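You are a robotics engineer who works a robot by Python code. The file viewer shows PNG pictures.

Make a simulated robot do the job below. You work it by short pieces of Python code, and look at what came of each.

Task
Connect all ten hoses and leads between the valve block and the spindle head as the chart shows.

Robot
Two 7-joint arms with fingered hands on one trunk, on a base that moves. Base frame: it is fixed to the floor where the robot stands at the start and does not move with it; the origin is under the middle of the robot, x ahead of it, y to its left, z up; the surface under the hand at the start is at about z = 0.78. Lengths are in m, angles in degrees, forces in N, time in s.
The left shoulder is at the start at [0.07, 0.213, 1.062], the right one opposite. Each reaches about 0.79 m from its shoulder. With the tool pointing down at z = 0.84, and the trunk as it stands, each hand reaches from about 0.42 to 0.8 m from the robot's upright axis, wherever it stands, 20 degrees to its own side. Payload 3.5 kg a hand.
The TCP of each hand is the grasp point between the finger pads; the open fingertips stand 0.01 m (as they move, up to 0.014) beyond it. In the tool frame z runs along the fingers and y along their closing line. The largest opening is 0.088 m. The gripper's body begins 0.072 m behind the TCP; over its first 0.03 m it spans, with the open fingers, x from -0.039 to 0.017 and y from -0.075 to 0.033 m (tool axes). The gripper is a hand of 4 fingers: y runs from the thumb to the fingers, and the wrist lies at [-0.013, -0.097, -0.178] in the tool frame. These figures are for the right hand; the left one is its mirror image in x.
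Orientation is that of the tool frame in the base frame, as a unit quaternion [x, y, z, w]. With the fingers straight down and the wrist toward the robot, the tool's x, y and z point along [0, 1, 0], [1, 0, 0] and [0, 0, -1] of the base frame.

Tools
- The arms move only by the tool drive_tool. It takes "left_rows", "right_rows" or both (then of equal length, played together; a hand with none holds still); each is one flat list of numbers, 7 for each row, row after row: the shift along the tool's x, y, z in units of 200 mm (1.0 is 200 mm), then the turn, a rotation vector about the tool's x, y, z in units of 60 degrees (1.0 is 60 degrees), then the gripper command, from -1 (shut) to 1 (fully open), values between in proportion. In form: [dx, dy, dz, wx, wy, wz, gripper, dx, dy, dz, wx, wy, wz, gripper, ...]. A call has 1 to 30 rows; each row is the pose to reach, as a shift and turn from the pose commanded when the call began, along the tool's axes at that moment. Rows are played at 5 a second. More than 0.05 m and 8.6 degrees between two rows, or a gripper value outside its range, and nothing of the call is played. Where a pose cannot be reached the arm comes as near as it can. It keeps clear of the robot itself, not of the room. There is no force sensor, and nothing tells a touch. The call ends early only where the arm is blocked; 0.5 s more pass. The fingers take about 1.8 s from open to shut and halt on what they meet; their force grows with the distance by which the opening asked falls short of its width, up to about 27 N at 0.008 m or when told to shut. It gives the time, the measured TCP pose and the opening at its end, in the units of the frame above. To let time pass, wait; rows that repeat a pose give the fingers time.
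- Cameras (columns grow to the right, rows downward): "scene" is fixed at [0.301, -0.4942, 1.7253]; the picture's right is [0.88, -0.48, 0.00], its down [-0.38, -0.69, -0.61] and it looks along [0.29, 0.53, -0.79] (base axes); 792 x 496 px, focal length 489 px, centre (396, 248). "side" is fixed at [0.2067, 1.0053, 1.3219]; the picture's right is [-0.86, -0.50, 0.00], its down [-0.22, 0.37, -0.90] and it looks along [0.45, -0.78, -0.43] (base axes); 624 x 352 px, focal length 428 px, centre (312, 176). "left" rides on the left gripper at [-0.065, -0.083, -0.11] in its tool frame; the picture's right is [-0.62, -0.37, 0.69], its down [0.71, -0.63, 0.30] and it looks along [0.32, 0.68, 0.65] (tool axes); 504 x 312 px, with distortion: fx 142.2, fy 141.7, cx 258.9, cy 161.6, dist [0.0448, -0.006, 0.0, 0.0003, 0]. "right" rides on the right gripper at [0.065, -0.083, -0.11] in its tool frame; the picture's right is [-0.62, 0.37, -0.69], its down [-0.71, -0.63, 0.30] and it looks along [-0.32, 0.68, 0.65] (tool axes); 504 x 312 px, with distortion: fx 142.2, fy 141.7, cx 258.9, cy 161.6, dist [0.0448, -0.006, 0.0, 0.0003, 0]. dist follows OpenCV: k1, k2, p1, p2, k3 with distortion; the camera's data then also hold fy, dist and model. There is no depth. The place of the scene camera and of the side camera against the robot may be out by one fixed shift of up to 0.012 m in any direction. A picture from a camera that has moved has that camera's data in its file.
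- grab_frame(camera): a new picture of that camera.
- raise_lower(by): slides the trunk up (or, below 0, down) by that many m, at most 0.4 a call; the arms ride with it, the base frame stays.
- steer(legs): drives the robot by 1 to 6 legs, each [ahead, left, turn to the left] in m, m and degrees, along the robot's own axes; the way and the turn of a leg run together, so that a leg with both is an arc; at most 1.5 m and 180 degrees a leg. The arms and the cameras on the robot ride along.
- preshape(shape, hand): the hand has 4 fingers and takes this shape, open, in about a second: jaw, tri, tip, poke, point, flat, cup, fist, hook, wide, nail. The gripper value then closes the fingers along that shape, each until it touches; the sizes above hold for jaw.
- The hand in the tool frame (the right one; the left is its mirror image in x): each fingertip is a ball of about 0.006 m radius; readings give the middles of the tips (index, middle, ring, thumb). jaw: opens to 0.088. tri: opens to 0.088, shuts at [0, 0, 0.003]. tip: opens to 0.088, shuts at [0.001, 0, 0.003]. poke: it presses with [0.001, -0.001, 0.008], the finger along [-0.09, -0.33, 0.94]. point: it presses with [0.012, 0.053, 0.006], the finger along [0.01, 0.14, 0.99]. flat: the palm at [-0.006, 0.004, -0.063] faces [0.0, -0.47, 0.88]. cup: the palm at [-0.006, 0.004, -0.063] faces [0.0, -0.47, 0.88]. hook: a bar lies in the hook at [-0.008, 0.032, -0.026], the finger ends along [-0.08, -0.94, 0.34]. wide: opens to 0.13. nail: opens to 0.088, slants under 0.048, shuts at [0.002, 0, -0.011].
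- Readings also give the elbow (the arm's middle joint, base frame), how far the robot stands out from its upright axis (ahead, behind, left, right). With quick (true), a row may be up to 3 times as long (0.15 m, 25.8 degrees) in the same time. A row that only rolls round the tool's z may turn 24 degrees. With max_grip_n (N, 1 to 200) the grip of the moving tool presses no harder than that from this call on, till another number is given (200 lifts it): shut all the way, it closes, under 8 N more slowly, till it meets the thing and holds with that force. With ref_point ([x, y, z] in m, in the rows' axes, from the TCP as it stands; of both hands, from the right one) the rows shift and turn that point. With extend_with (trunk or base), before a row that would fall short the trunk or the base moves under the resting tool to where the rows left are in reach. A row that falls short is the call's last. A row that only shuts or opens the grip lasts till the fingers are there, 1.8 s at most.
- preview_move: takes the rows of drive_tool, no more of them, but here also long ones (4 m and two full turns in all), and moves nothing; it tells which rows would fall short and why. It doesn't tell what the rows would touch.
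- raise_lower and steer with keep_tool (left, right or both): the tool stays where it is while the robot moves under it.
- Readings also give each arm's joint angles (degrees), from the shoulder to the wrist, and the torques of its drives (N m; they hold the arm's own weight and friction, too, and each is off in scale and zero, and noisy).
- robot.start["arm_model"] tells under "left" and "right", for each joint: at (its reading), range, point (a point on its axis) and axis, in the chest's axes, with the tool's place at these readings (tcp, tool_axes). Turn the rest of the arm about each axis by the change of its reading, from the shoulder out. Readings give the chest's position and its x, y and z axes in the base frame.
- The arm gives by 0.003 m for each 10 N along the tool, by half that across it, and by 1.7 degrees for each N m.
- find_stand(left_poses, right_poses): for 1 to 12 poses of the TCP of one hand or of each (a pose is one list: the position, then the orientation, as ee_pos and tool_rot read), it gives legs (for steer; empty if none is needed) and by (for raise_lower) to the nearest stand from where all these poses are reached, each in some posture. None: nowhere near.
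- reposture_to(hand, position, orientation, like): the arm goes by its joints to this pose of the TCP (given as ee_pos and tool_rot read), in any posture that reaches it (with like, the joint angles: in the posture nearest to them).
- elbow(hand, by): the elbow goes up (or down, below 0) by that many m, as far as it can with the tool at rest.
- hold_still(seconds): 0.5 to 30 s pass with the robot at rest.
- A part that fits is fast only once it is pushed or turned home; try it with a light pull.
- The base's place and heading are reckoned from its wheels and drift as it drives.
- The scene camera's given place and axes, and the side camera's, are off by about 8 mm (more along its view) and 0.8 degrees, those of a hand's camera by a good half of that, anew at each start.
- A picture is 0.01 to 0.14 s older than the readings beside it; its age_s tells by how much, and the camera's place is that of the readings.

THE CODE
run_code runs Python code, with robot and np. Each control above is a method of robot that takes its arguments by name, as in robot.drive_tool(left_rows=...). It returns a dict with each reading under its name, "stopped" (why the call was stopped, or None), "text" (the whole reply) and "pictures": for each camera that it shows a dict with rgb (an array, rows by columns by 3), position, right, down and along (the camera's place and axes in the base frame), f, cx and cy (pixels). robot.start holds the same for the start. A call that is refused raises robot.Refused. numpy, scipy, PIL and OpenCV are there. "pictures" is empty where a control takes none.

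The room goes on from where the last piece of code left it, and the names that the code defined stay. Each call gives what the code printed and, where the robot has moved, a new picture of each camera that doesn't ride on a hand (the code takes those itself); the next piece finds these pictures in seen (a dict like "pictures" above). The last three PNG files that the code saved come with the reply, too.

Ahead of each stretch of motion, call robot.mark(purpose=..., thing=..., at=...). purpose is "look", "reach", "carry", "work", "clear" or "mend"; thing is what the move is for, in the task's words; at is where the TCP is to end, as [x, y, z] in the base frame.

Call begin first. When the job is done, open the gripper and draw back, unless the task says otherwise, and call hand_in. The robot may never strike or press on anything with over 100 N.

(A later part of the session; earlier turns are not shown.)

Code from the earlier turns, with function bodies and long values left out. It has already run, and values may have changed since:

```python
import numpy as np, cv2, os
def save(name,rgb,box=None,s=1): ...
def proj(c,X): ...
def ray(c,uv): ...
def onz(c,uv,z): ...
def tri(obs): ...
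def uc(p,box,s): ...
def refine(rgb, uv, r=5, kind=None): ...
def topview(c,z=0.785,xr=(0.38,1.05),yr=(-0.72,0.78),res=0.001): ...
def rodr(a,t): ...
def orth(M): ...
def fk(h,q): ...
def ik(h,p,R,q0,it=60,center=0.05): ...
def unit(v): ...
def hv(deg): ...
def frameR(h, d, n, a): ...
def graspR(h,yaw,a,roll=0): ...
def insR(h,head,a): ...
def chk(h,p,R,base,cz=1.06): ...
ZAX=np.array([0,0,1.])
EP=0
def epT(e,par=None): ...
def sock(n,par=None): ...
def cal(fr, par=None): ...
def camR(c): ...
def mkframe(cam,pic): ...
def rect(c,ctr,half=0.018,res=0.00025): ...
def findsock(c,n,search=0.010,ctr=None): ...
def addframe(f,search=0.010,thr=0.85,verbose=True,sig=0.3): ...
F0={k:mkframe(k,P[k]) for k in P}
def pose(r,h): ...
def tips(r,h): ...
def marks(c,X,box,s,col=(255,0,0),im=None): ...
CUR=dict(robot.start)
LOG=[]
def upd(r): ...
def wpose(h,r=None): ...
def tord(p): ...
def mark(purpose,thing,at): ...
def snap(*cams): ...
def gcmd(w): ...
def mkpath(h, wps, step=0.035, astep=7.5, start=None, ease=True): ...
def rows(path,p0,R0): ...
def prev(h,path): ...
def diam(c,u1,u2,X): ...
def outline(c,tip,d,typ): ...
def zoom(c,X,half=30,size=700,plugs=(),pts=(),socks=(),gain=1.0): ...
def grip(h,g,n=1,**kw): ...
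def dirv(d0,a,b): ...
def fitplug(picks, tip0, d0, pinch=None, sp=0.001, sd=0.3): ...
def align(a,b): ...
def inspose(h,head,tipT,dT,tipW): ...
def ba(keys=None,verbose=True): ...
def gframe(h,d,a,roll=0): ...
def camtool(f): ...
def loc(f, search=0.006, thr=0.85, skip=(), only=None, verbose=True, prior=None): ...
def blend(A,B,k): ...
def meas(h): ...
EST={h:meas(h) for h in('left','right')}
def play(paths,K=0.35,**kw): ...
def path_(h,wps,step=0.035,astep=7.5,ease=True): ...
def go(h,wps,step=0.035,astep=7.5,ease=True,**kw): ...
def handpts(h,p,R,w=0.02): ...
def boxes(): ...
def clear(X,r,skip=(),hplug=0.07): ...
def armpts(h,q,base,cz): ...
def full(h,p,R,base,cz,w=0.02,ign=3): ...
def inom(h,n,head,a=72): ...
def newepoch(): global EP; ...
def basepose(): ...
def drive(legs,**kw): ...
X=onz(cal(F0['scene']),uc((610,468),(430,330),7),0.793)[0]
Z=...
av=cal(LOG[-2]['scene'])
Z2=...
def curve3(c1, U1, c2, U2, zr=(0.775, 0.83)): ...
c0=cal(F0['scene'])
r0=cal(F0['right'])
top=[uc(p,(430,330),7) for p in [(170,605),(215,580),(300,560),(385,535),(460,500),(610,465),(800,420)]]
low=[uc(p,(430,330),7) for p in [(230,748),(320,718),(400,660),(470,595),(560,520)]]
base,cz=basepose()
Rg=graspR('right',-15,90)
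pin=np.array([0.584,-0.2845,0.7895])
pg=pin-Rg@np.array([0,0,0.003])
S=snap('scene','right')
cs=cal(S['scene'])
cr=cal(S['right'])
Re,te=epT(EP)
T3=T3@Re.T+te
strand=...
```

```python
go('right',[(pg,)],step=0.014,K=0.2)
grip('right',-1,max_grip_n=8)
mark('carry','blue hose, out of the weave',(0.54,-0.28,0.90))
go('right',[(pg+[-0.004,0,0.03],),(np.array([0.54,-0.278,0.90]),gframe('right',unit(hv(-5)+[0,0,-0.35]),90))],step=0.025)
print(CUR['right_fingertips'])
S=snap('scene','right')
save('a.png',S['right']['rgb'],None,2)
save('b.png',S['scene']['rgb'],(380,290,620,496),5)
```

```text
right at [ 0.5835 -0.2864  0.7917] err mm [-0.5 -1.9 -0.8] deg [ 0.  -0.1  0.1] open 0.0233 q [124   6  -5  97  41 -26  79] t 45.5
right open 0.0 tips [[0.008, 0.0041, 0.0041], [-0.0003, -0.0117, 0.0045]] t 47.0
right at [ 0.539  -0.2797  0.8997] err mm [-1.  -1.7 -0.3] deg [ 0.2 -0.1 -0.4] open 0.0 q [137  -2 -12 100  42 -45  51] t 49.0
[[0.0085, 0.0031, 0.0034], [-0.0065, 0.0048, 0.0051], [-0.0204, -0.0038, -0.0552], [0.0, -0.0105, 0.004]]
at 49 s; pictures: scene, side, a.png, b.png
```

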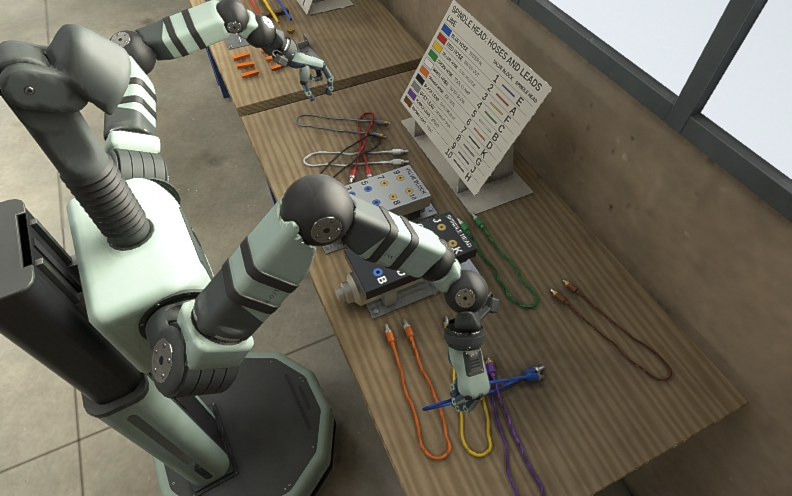

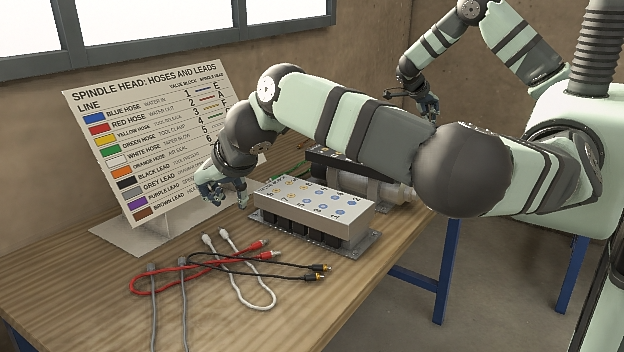

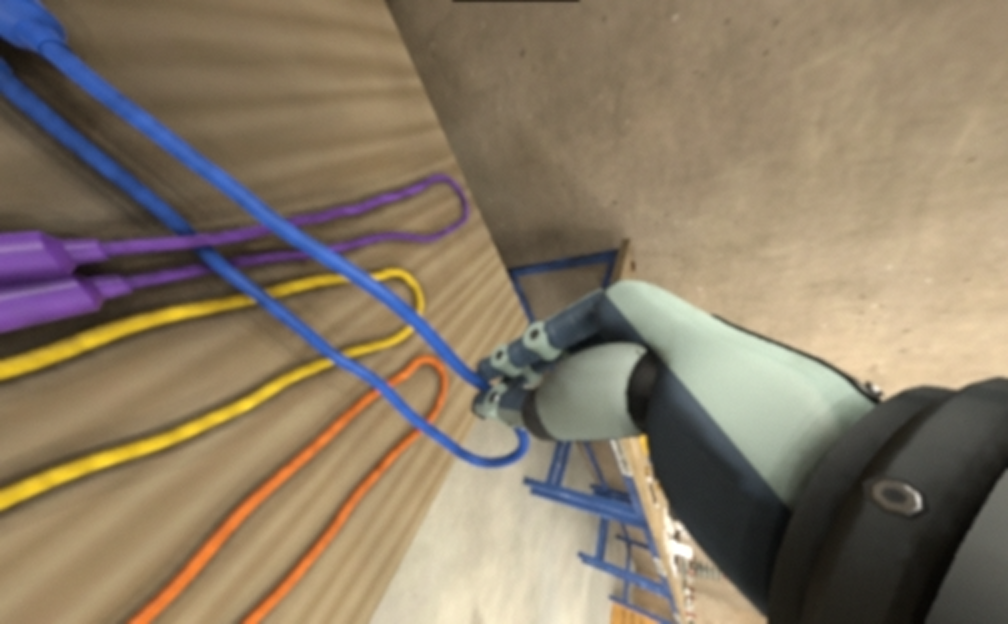

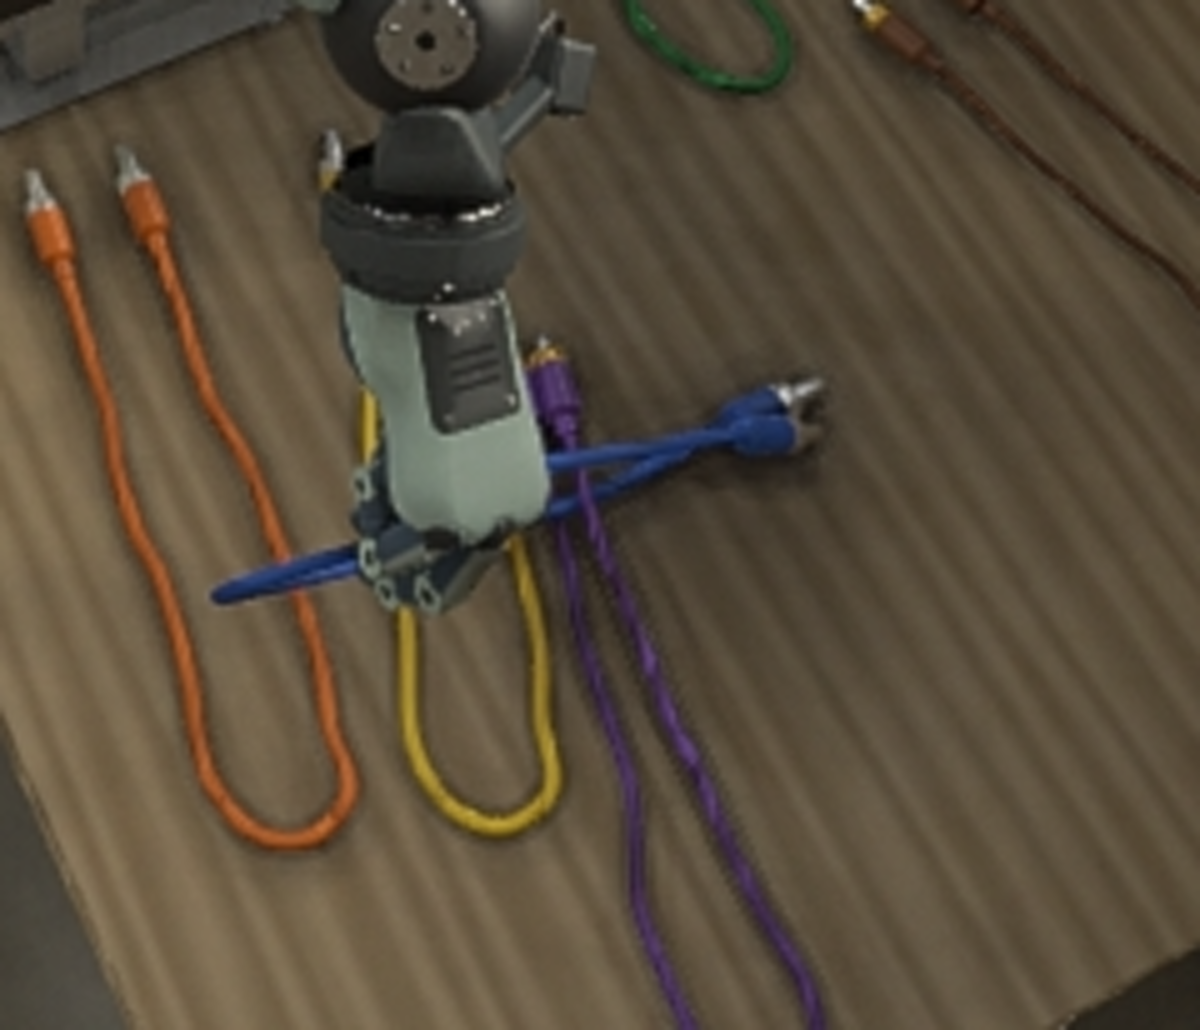

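```python
def dirn(yaw,pitch): return np.cos(np.radians(pitch))*hv(yaw)+np.sin(np.radians(pitch))*ZAX
wp=[(np.array([0.535,-0.29,0.97]),gframe('right',dirn(8,-35),90)),(np.array([0.56,-0.31,1.05]),gframe('right',dirn(25,-55),90))]
for p_,R_ in wp: q,e,m,c=full('right',p_,R_,base,cz); print(np.degrees(q).round(),round(e,3),round(m))
path=path_('right',wp,step=0.025); r=robot.preview_move(right_rows=rows(path,*EST['right'])); print(r['text'][:200])
if 'every row' in r['text']:
    play({'right':path})
    S=snap('scene','right','side')
    save('a.png',S['right']['rgb'],None,2)
    save('b.png',S['scene']['rgb'],(380,290,620,496),5)
```

```text
[136.  -7. -15.  91.  57. -53.  16.] 0.0 16
[128. -16. -29.  77.  62. -56. -20.] 0.0 7
every row is in reach
right fingertips at the last pose, as now bent (base frame): [[0.561, -0.314, 1.04], [0.553, -0.32, 1.053], [0.587, -0.294, 1.099], [0.551, -0.304, 1.048]]
right at [ 0.5611 -0.3094  1.0496] err mm [ 1.1  0.6 -0.4] deg [ 0.  -0.   0.1] open 0.0 q [129 -20 -35  81  50 -59 -12] t 51.1
at 52 s; pictures: scene, side, a.png, b.png
```

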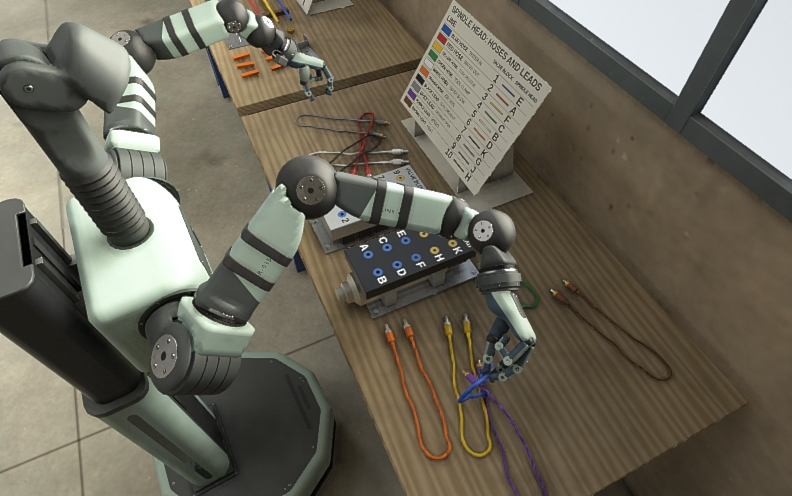

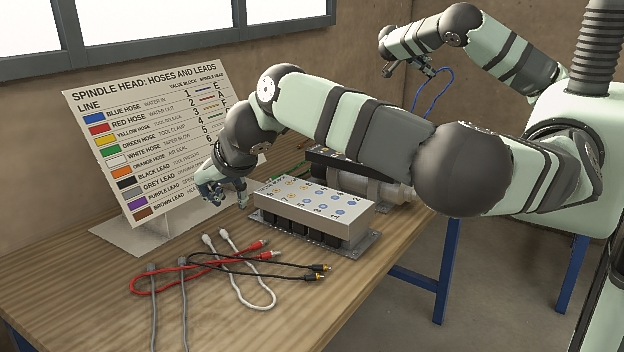

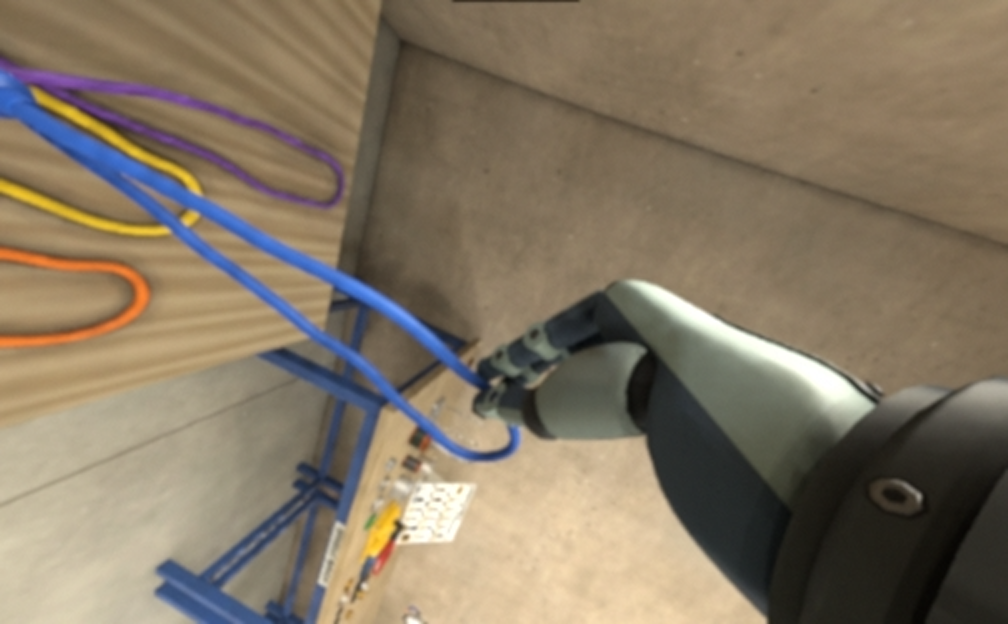

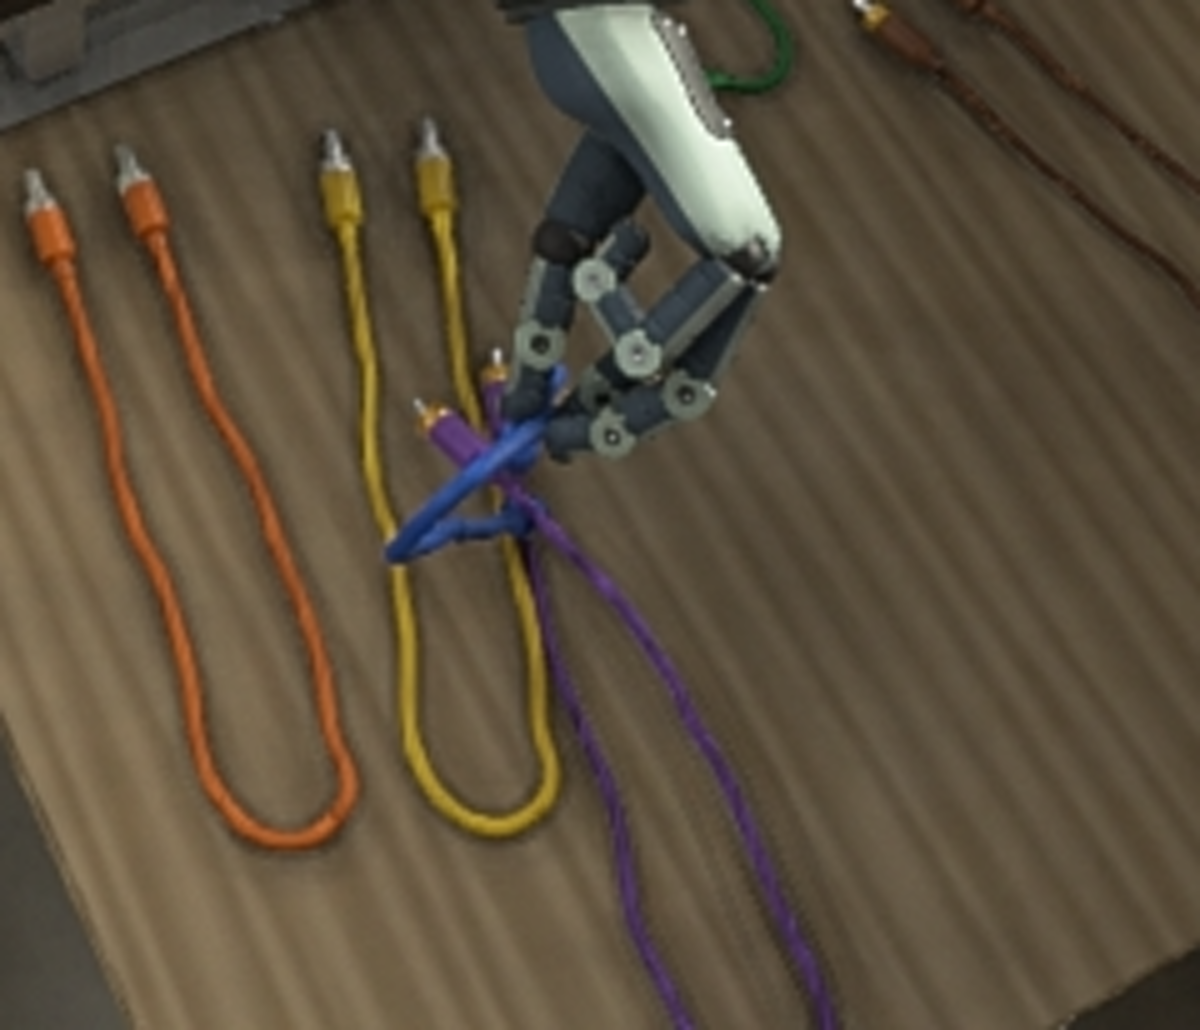

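```python
save('a.png',np.hstack([cv2.resize((255*(S['scene']['rgb'][355:415,450:510]/255.)**0.7).astype(np.uint8),None,fx=13,fy=13,interpolation=cv2.INTER_CUBIC),cv2.resize(S['right']['rgb'][15:93,0:78],None,fx=10,fy=10,interpolation=cv2.INTER_CUBIC)]))
save('b.png',S['side']['rgb'],(370,40,490,160),7)
```

```text
at 52 s; pictures: a.png, b.png
```

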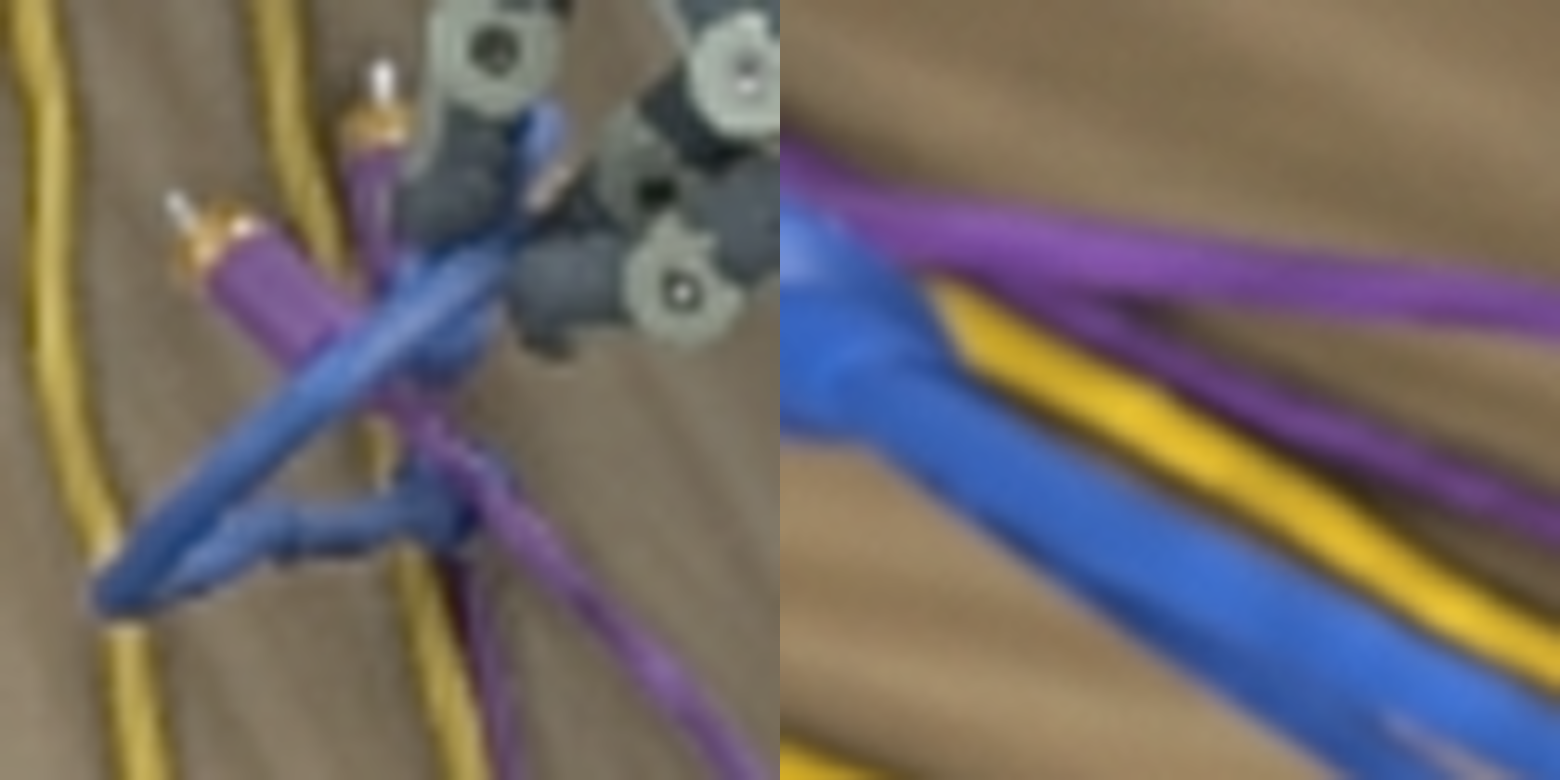

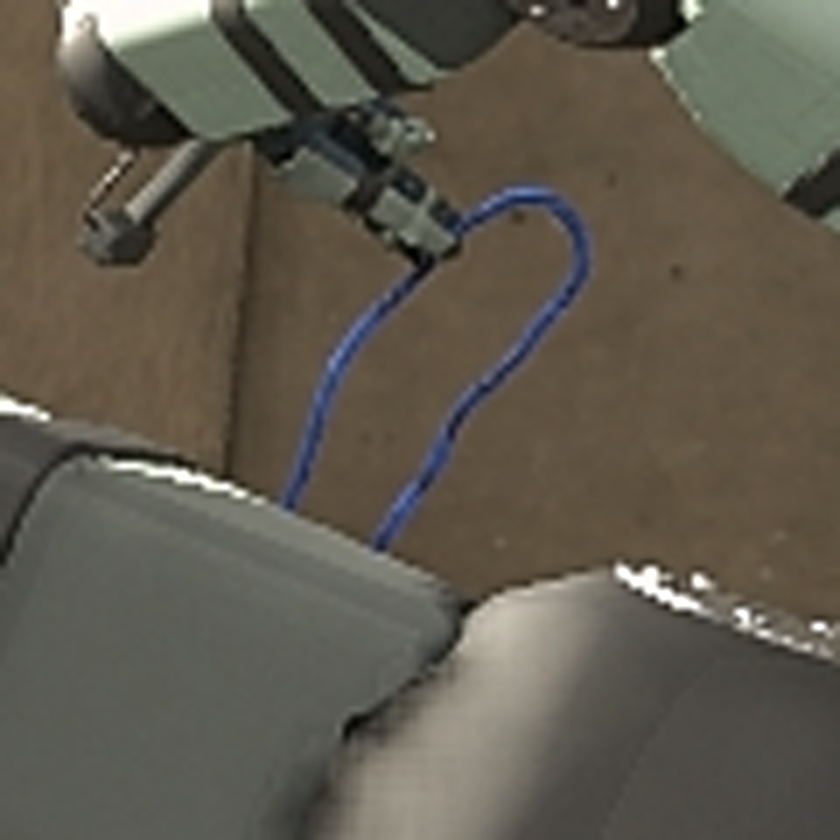

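```python
wp=[(np.array([0.565,-0.21,1.07]),gframe('right',dirn(60,-68),90))]
for p_,R_ in wp: q,e,m,c=full('right',p_,R_,base,cz); print(np.degrees(q).round(),round(e,3),round(m))
def tryplay(h,wp,**kw):
    pk={k:kw.pop(k) for k in ('step','astep','ease') if k in kw}
    path=path_(h,wp,**pk); pp=path if len(path)<=30 else [path[int(i)] for i in np.linspace(0,len(path)-1,30)]
    r=robot.preview_move(**{h+'_rows':rows(pp,*EST[h])})
    if 'every row is in reach' in r['text']: play({h:path},**kw); return True
    print(r['text']); return False
if tryplay('right',wp,step=0.03):
    S=snap('scene','right','side')
    save('a.png',S['right']['rgb'],None,2)
    save('b.png',S['scene']['rgb'],(380,260,620,466),5)
```

```text
[149. -19.  10. 103.  75. -26. -25.] 0.0 4
right at [ 0.5648 -0.2096  1.0692] err mm [-0.2  0.4 -0.8] deg [-0.2 -0.1  0.1] open 0.0 q [150 -16  13 104  79 -23 -26] t 54.2
at 55 s; pictures: scene, side, a.png, b.png
```

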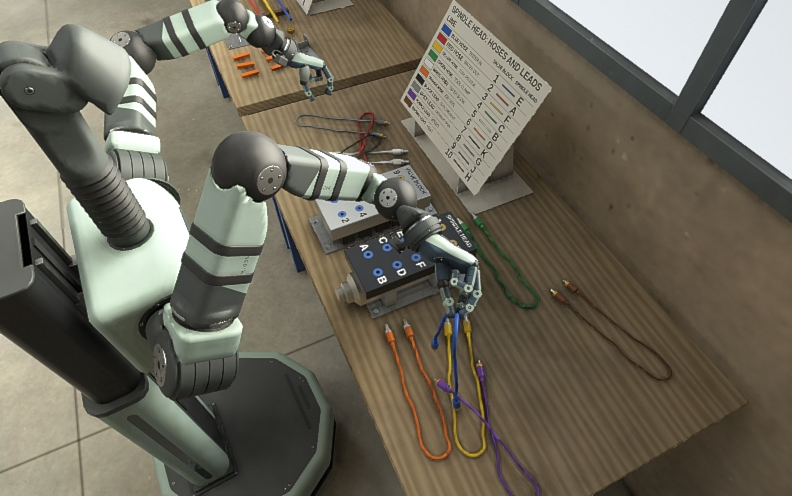

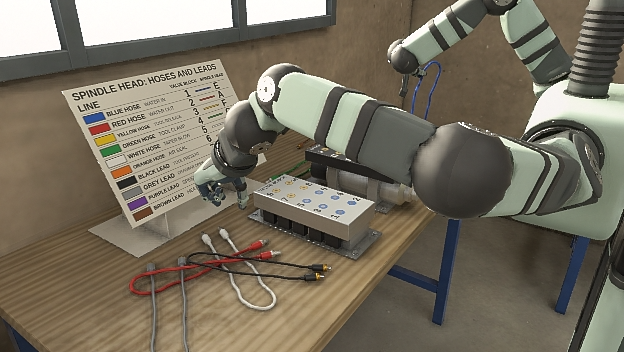

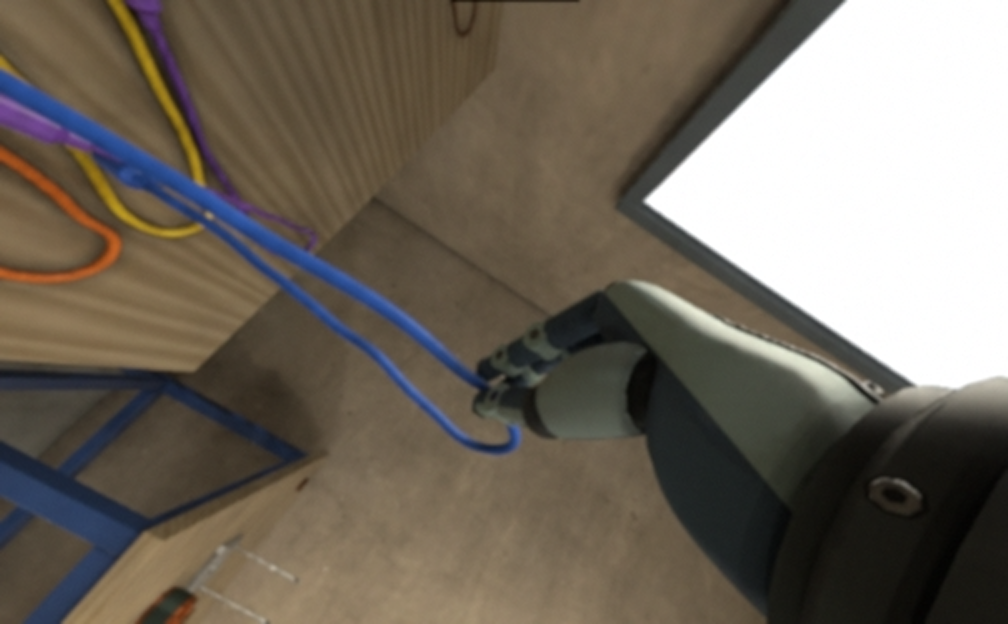

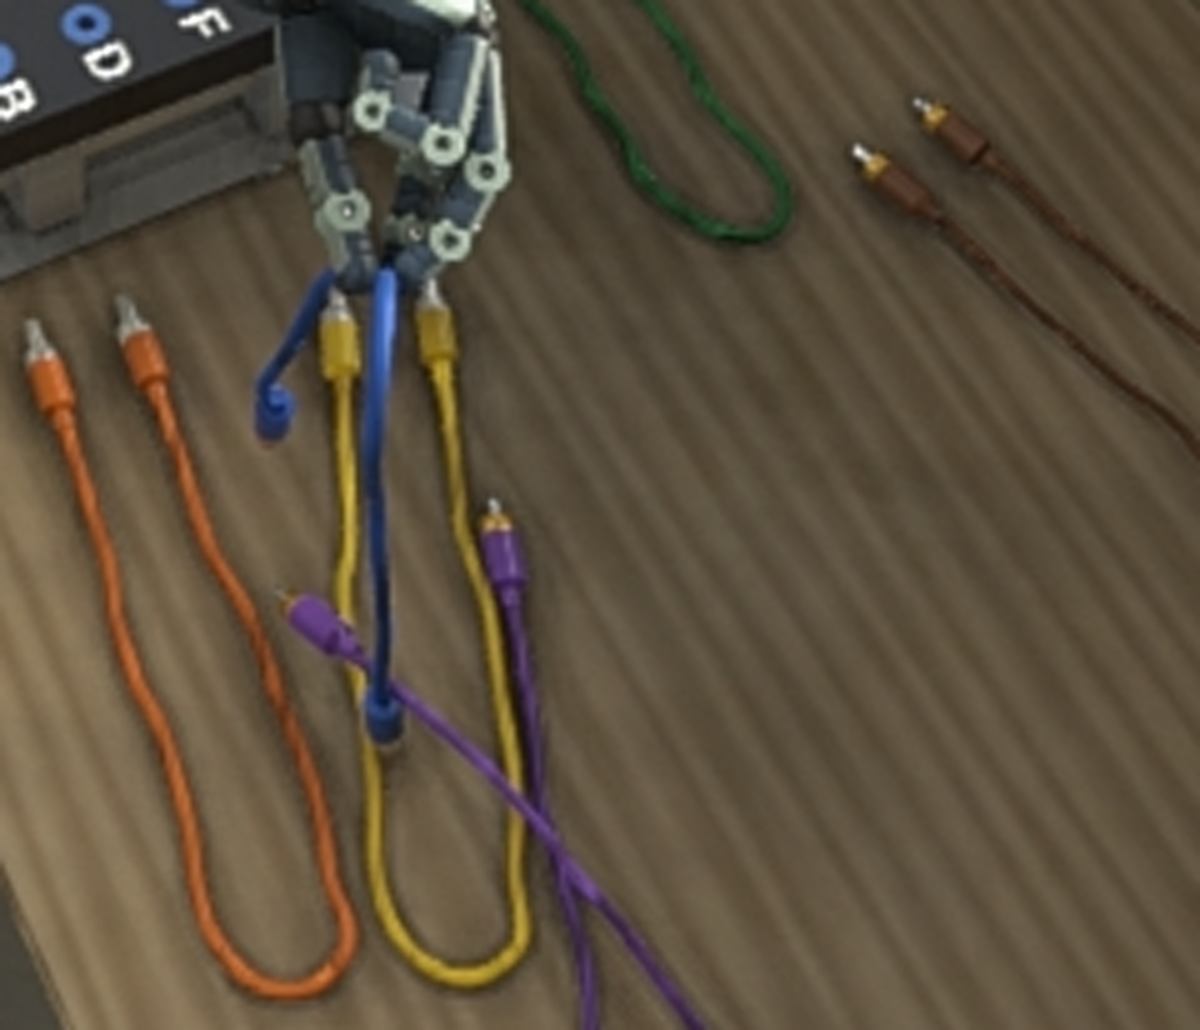

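```python
cs=cal(S['scene']); cr=cal(S['right'])
X,rr=tri([(cs,uc((383,712),(380,260),5)),(cr,uc((135,176),(0,0),2))]); print(X,rr)
print(tri([(cs,uc((340,640),(380,260),5)),(cr,uc((50,128),(0,0),2))]))
for p_,R_ in [((0.70,-0.21,1.06),gframe('right',dirn(70,-68),90)),((0.75,-0.21,1.0),gframe('right',dirn(80,-68),90)),((0.82,-0.22,0.95),gframe('right',dirn(90,-60),90)),((0.82,-0.25,0.95),gframe('right',dirn(70,-60),90)),((0.77,-0.39,0.81),gframe('right',dirn(75,-5),90))]:
    q,e,m,c=full('right',np.array(p_),R_,base,cz); print(p_,np.degrees(q).round(),round(e,3),round(m),c)
```

```text
[ 0.5549 -0.2645  0.8211] [array([-0.2343,  0.0748]), array([ 0.4973, -0.1356])]
(array([ 0.5555, -0.2319,  0.8179]), [array([-0.9836,  0.2726]), array([ 2.8599, -0.5291])])
(0.7, -0.21, 1.06) [130. -18.   1.  69.  70. -21. -42.] 0.0 5 (np.float64(0.12650416102544876), 'cam', 'spindle')
(0.75, -0.21, 1.0) [122. -12.   6.  65.  67.  -7. -43.] 0.0 11 (np.float64(0.07140686739217476), 'cam', 'spindle')
(0.82, -0.22, 0.95) [113.  -5.   7.  51.  53.  -3. -50.] 0.0 18 (np.float64(0.0570946104162731), 'cam', 'spindle')
(0.82, -0.25, 0.95) [ 93. -10. -63.  20.   5. -61.   8.] 0.0 13 (np.float64(0.06358496000060268), 'cam', 'spindle')
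(0.77, -0.39, 0.81) [107.  28. -12.  46.  -8. -22. -10.] 0.0 44 (np.float64(0.03195433637710101), 'th1', 'table')
at 55 s; pictures: none, as the robot has not moved
```

```python
wp=[(np.array([0.59,-0.23,1.10]),gframe('right',dirn(75,-60),90)),(np.array([0.72,-0.22,1.095]),gframe('right',dirn(85,-58),90)),(np.array([0.76,-0.21,1.04]),gframe('right',dirn(88,-60),90)),(np.array([0.835,-0.21,0.985]),gframe('right',dirn(92,-60),90))]
for p_,R_ in wp: q,e,m,c=full('right',p_,R_,base,cz); print(np.degrees(q).round(),round(e,3),round(m))
if tryplay('right',wp,step=0.025):
    S=snap('scene','right','side')
    save('a.png',S['right']['rgb'],None,2)
    save('b.png',S['scene']['rgb'],(420,260,660,466),5)
```

```text
[161.  -5.  14. 109.  67. -12. -32.] 0.0 9
[144.  -3.  12.  80.  60.  -9. -48.] 0.0 20
[133.  -4.  13.  72.  59.  -3. -48.] 0.0 19
[114.  -7.   4.  46.  50.  -9. -53.] 0.0 16
right at [ 0.8344 -0.2097  0.9848] err mm [-0.6  0.3 -0.2] deg [0.  0.2 0.1] open 0.0 q [116  -8   1  50  48 -11 -50] t 62.6
at 63 s; pictures: scene, side, a.png, b.png
```

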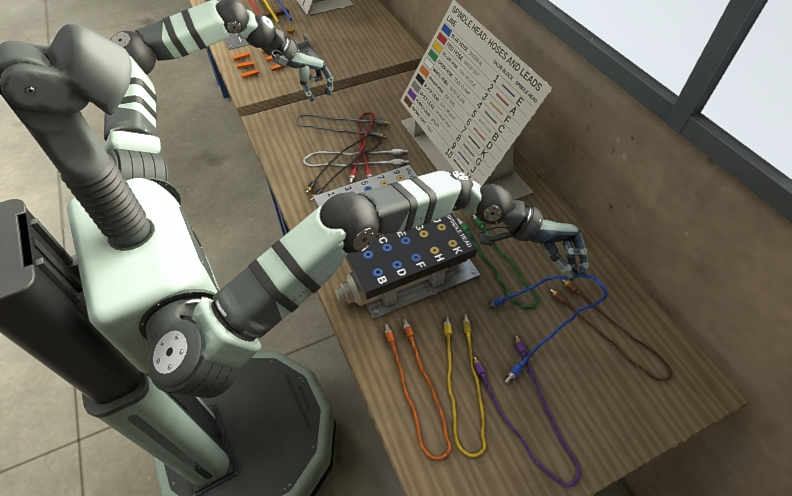

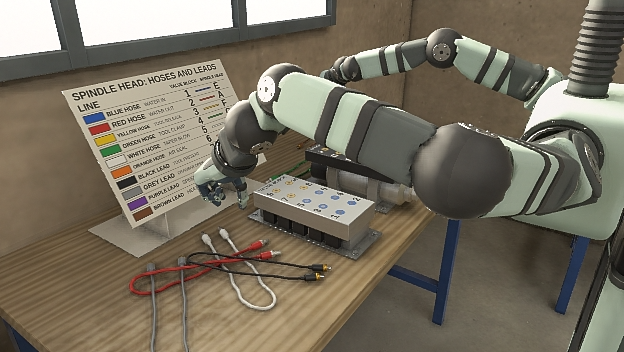

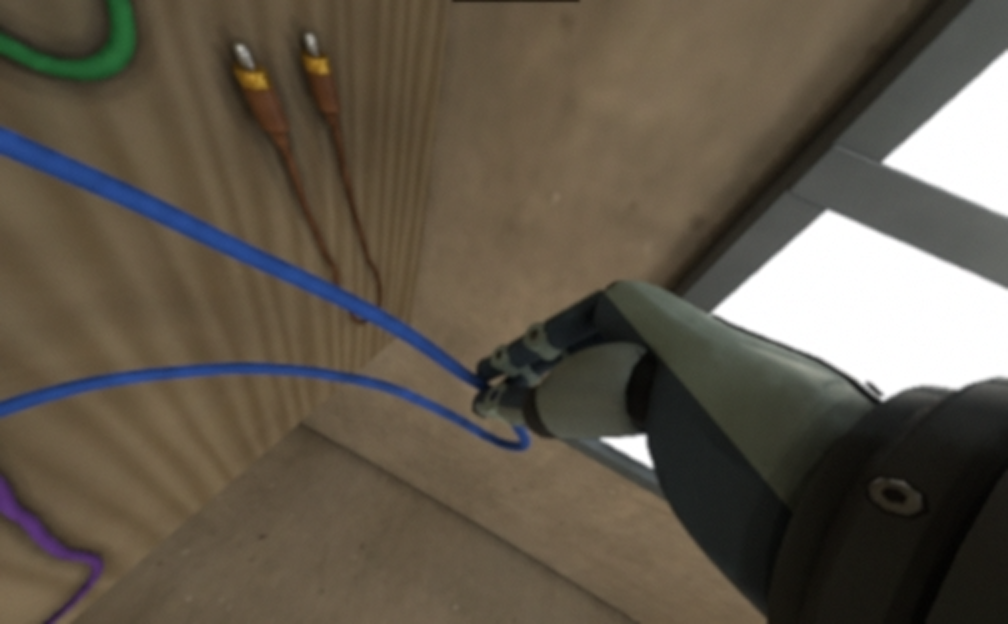

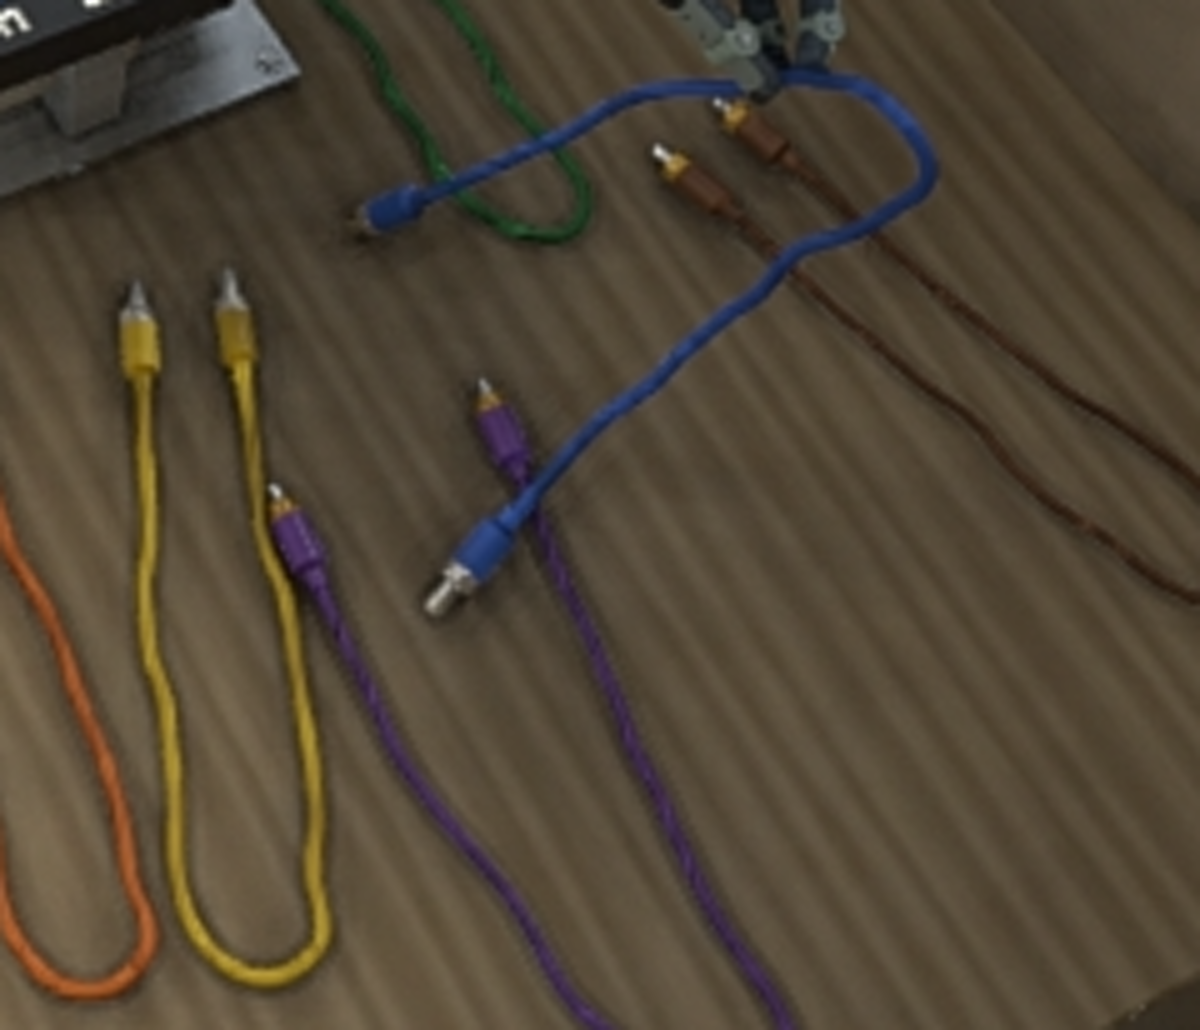

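```python
mark('carry','blue hose, set aside',(0.795,-0.40,0.82))
wp=[(np.array([0.79,-0.20,1.06]),gframe('right',dirn(90,-60),90)),(np.array([0.79,-0.17,1.105]),gframe('right',dirn(90,-60),90)),(np.array([0.805,-0.155,1.085]),gframe('right',dirn(90,-60),90)),
    (np.array([0.805,-0.21,1.035]),gframe('right',dirn(88,-55),90,-10)),(np.array([0.80,-0.29,0.96]),gframe('right',dirn(86,-42),90,-20)),(np.array([0.797,-0.365,0.875]),gframe('right',dirn(84,-22),90,-30)),(np.array([0.795,-0.40,0.82]),gframe('right',dirn(82,-8),90,-35))]
for p_,R_ in wp: q,e,m,c=full('right',p_,R_,base,cz); print(np.degrees(q).round(),round(e,3),round(m),c)
if tryplay('right',wp,step=0.028):
    S=snap('scene','right','side')
    save('b.png',S['scene']['rgb'],(440,280,700,496),4)
```

```text
[130.  -6.  11.  60.  57.  -9. -55.] 0.0 17 (np.float64(0.14718491189361674), 'cam', 'spindle')
[131. -11.   9.  52.  59. -18. -59.] 0.0 12 (np.float64(0.18781050275374808), 'cam', 'spindle')
[125. -14.   6.  45.  59. -21. -58.] 0.0 9 (np.float64(0.1646031647724157), 'wrist', 'chart')
[132.   2.  14.  70.  49.   4. -50.] 0.0 25 (np.float64(0.13174253472795233), 'cam', 'spindle')
[132.  11.  -4.  83.  18.  17. -39.] 0.0 34 (np.float64(0.15116844526941126), 'cam', 'spindle')
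[120.  24. -18.  74. -17.  25. -33.] 0.0 47 (np.float64(0.08134594201561277), 'th1', 'table')
[105.  36. -10.  58. -29.  24. -29.] 0.0 55 (np.float64(0.02345165436434917), 'th1', 'table')
right at [ 0.7954 -0.4001  0.8198] err mm [ 0.4 -0.1 -0.2] deg [ 0.1 -0.1 -0.2] open 0.0 q [106  45   5  61 -25  19 -44] t 67.4
at 67 s; pictures: scene, side, b.png
```

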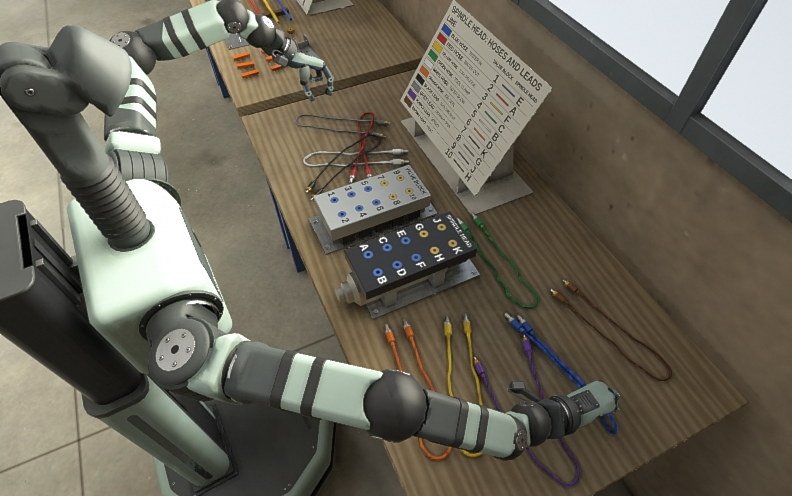

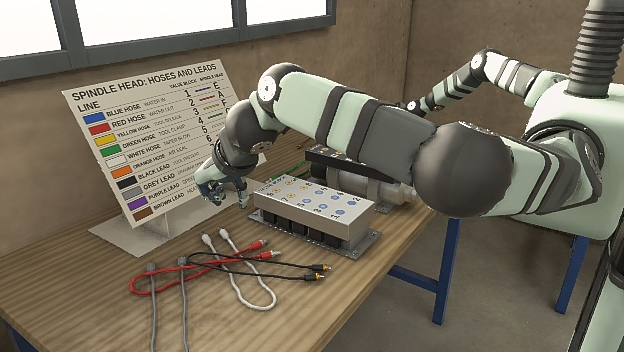

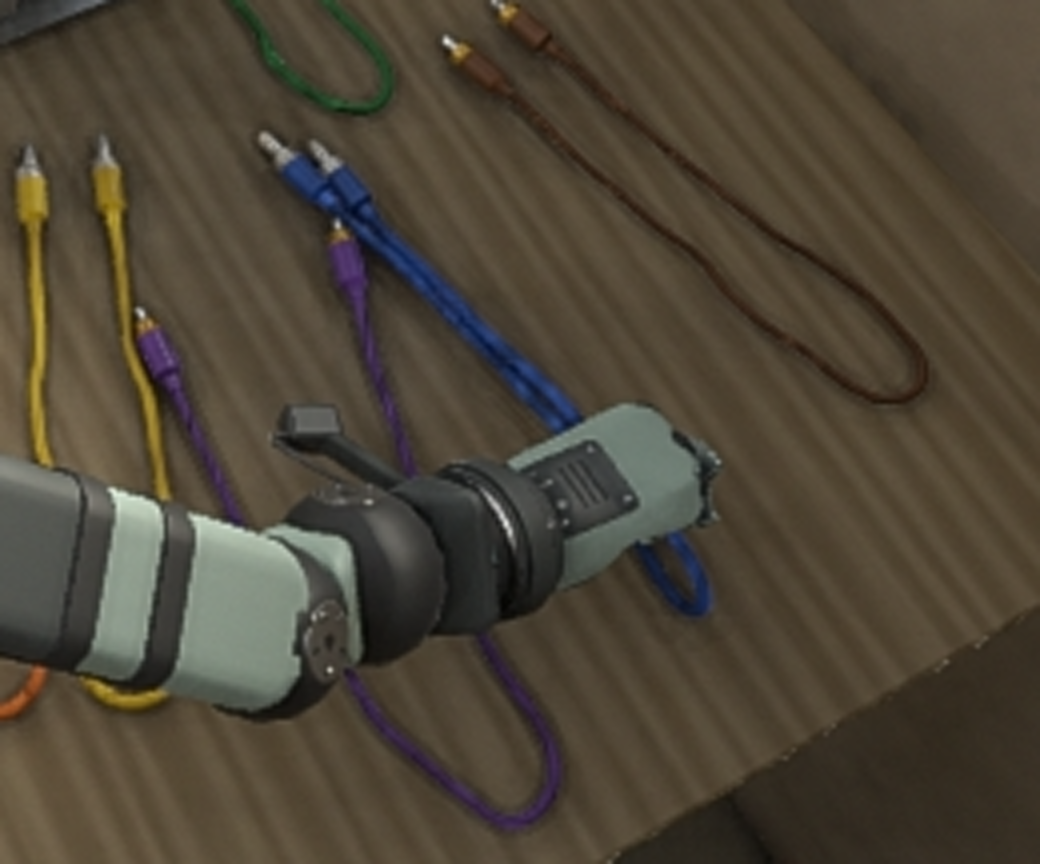

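```python
save('a.png',topview(cal(S['scene']),0.787,(0.58,0.92),(-0.45,-0.05),0.0004))
save('b.png',S['right']['rgb'],None,2)
```

```text
at 67 s; pictures: a.png, b.png
```

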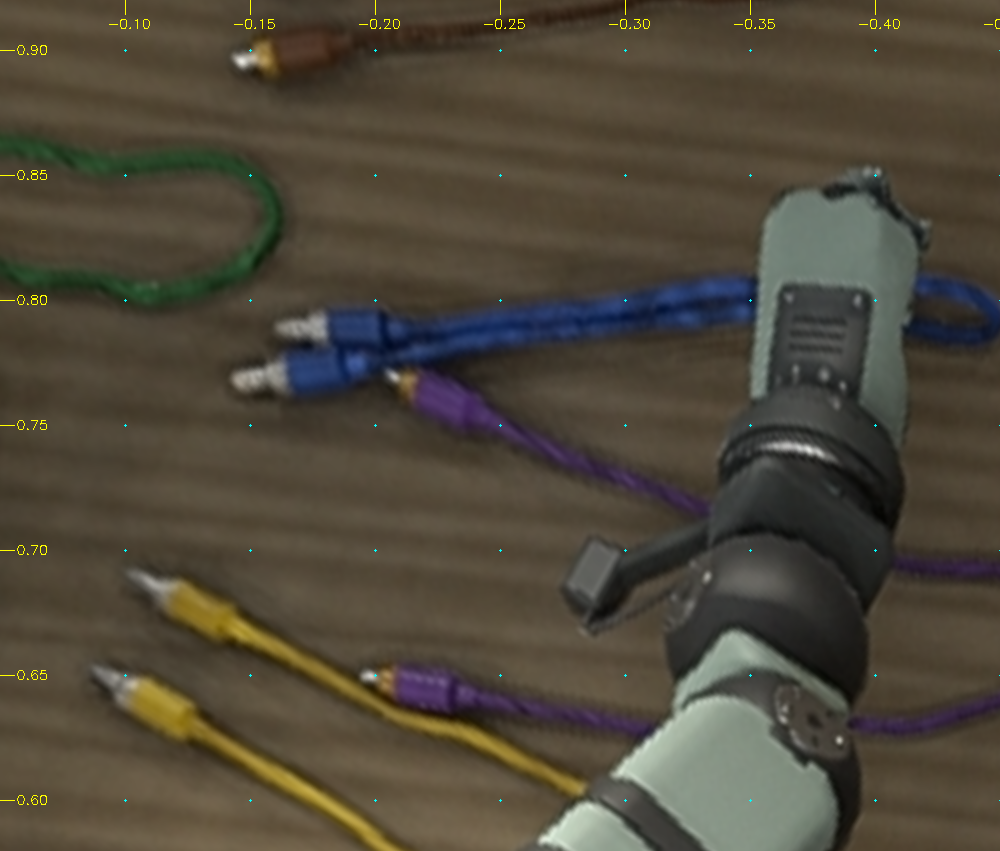

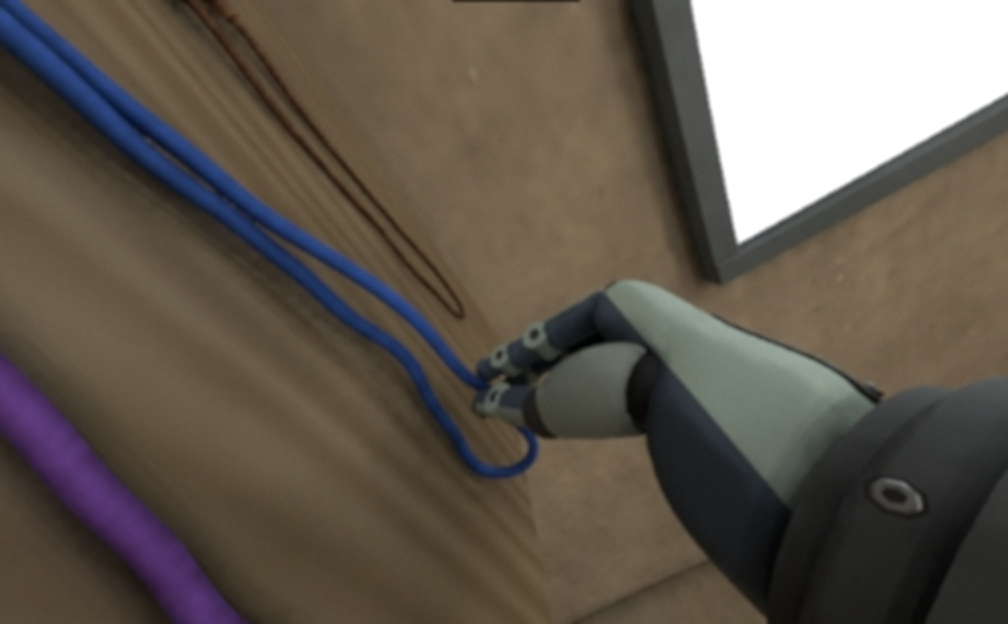

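```python
mark('mend','blue hose, set farther from the purple plug',(0.83,-0.43,0.825))
wp=[(np.array([0.81,-0.31,0.95]),gframe('right',dirn(84,-38),90,-20)),(np.array([0.835,-0.22,1.06]),gframe('right',dirn(78,-55),90,-10)),(np.array([0.852,-0.19,1.095]),gframe('right',dirn(72,-58),90,-10)),
    (np.array([0.852,-0.245,1.035]),gframe('right',dirn(72,-52),90,-15)),(np.array([0.845,-0.325,0.96]),gframe('right',dirn(76,-40),90,-25)),(np.array([0.838,-0.40,0.875]),gframe('right',dirn(80,-22),90,-35)),(np.array([0.83,-0.43,0.825]),gframe('right',dirn(82,-8),90,-40))]
for p_,R_ in wp: q,e,m,c=full('right',p_,R_,base,cz); print(np.degrees(q).round(),round(e,3),round(m),c)
if tryplay('right',wp,step=0.03):
    S=snap('scene','right','side')
    save('a.png',topview(cal(S['scene']),0.787,(0.58,0.97),(-0.55,-0.05),0.0005))
```

```text
[129.  11.  -8.  77.  13.  13. -34.] 0.0 34 (np.float64(0.1611597422243022), 'th1', 'table')
[118.  -9.  -7.  39.  47. -24. -46.] 0.0 14 (np.float64(0.15172493811177878), 'cam', 'spindle')
[106. -12. -60.  16.  -0. -61.   2.] 0.005 11 (np.float64(0.13558026322763786), 'wrist', 'chart')
[111.  -8. -17.  33.  40. -28. -36.] 0.0 15 (np.float64(0.13751531215375823), 'cam', 'spindle')
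[121.   9.  -8.  63.  19.   9. -31.] 0.0 32 (np.float64(0.16527844551157747), 'cam', 'spindle')
[108.  27. -14.  54. -15.  21. -27.] 0.0 50 (np.float64(0.07886881134598847), 'th1', 'table')
[ 87.  38.  -2.  28. -29.  16. -19.] 0.0 26 (np.float64(0.02585582026257307), 'th1', 'table')
right at [ 0.83   -0.429   0.8241] err mm [-0.   1.  -0.9] deg [-0.1  0.  -0.1] open 0.0 q [ 89  28 -35  34 -25  32  11] t 74.2
at 74 s; pictures: scene, side, a.png
```

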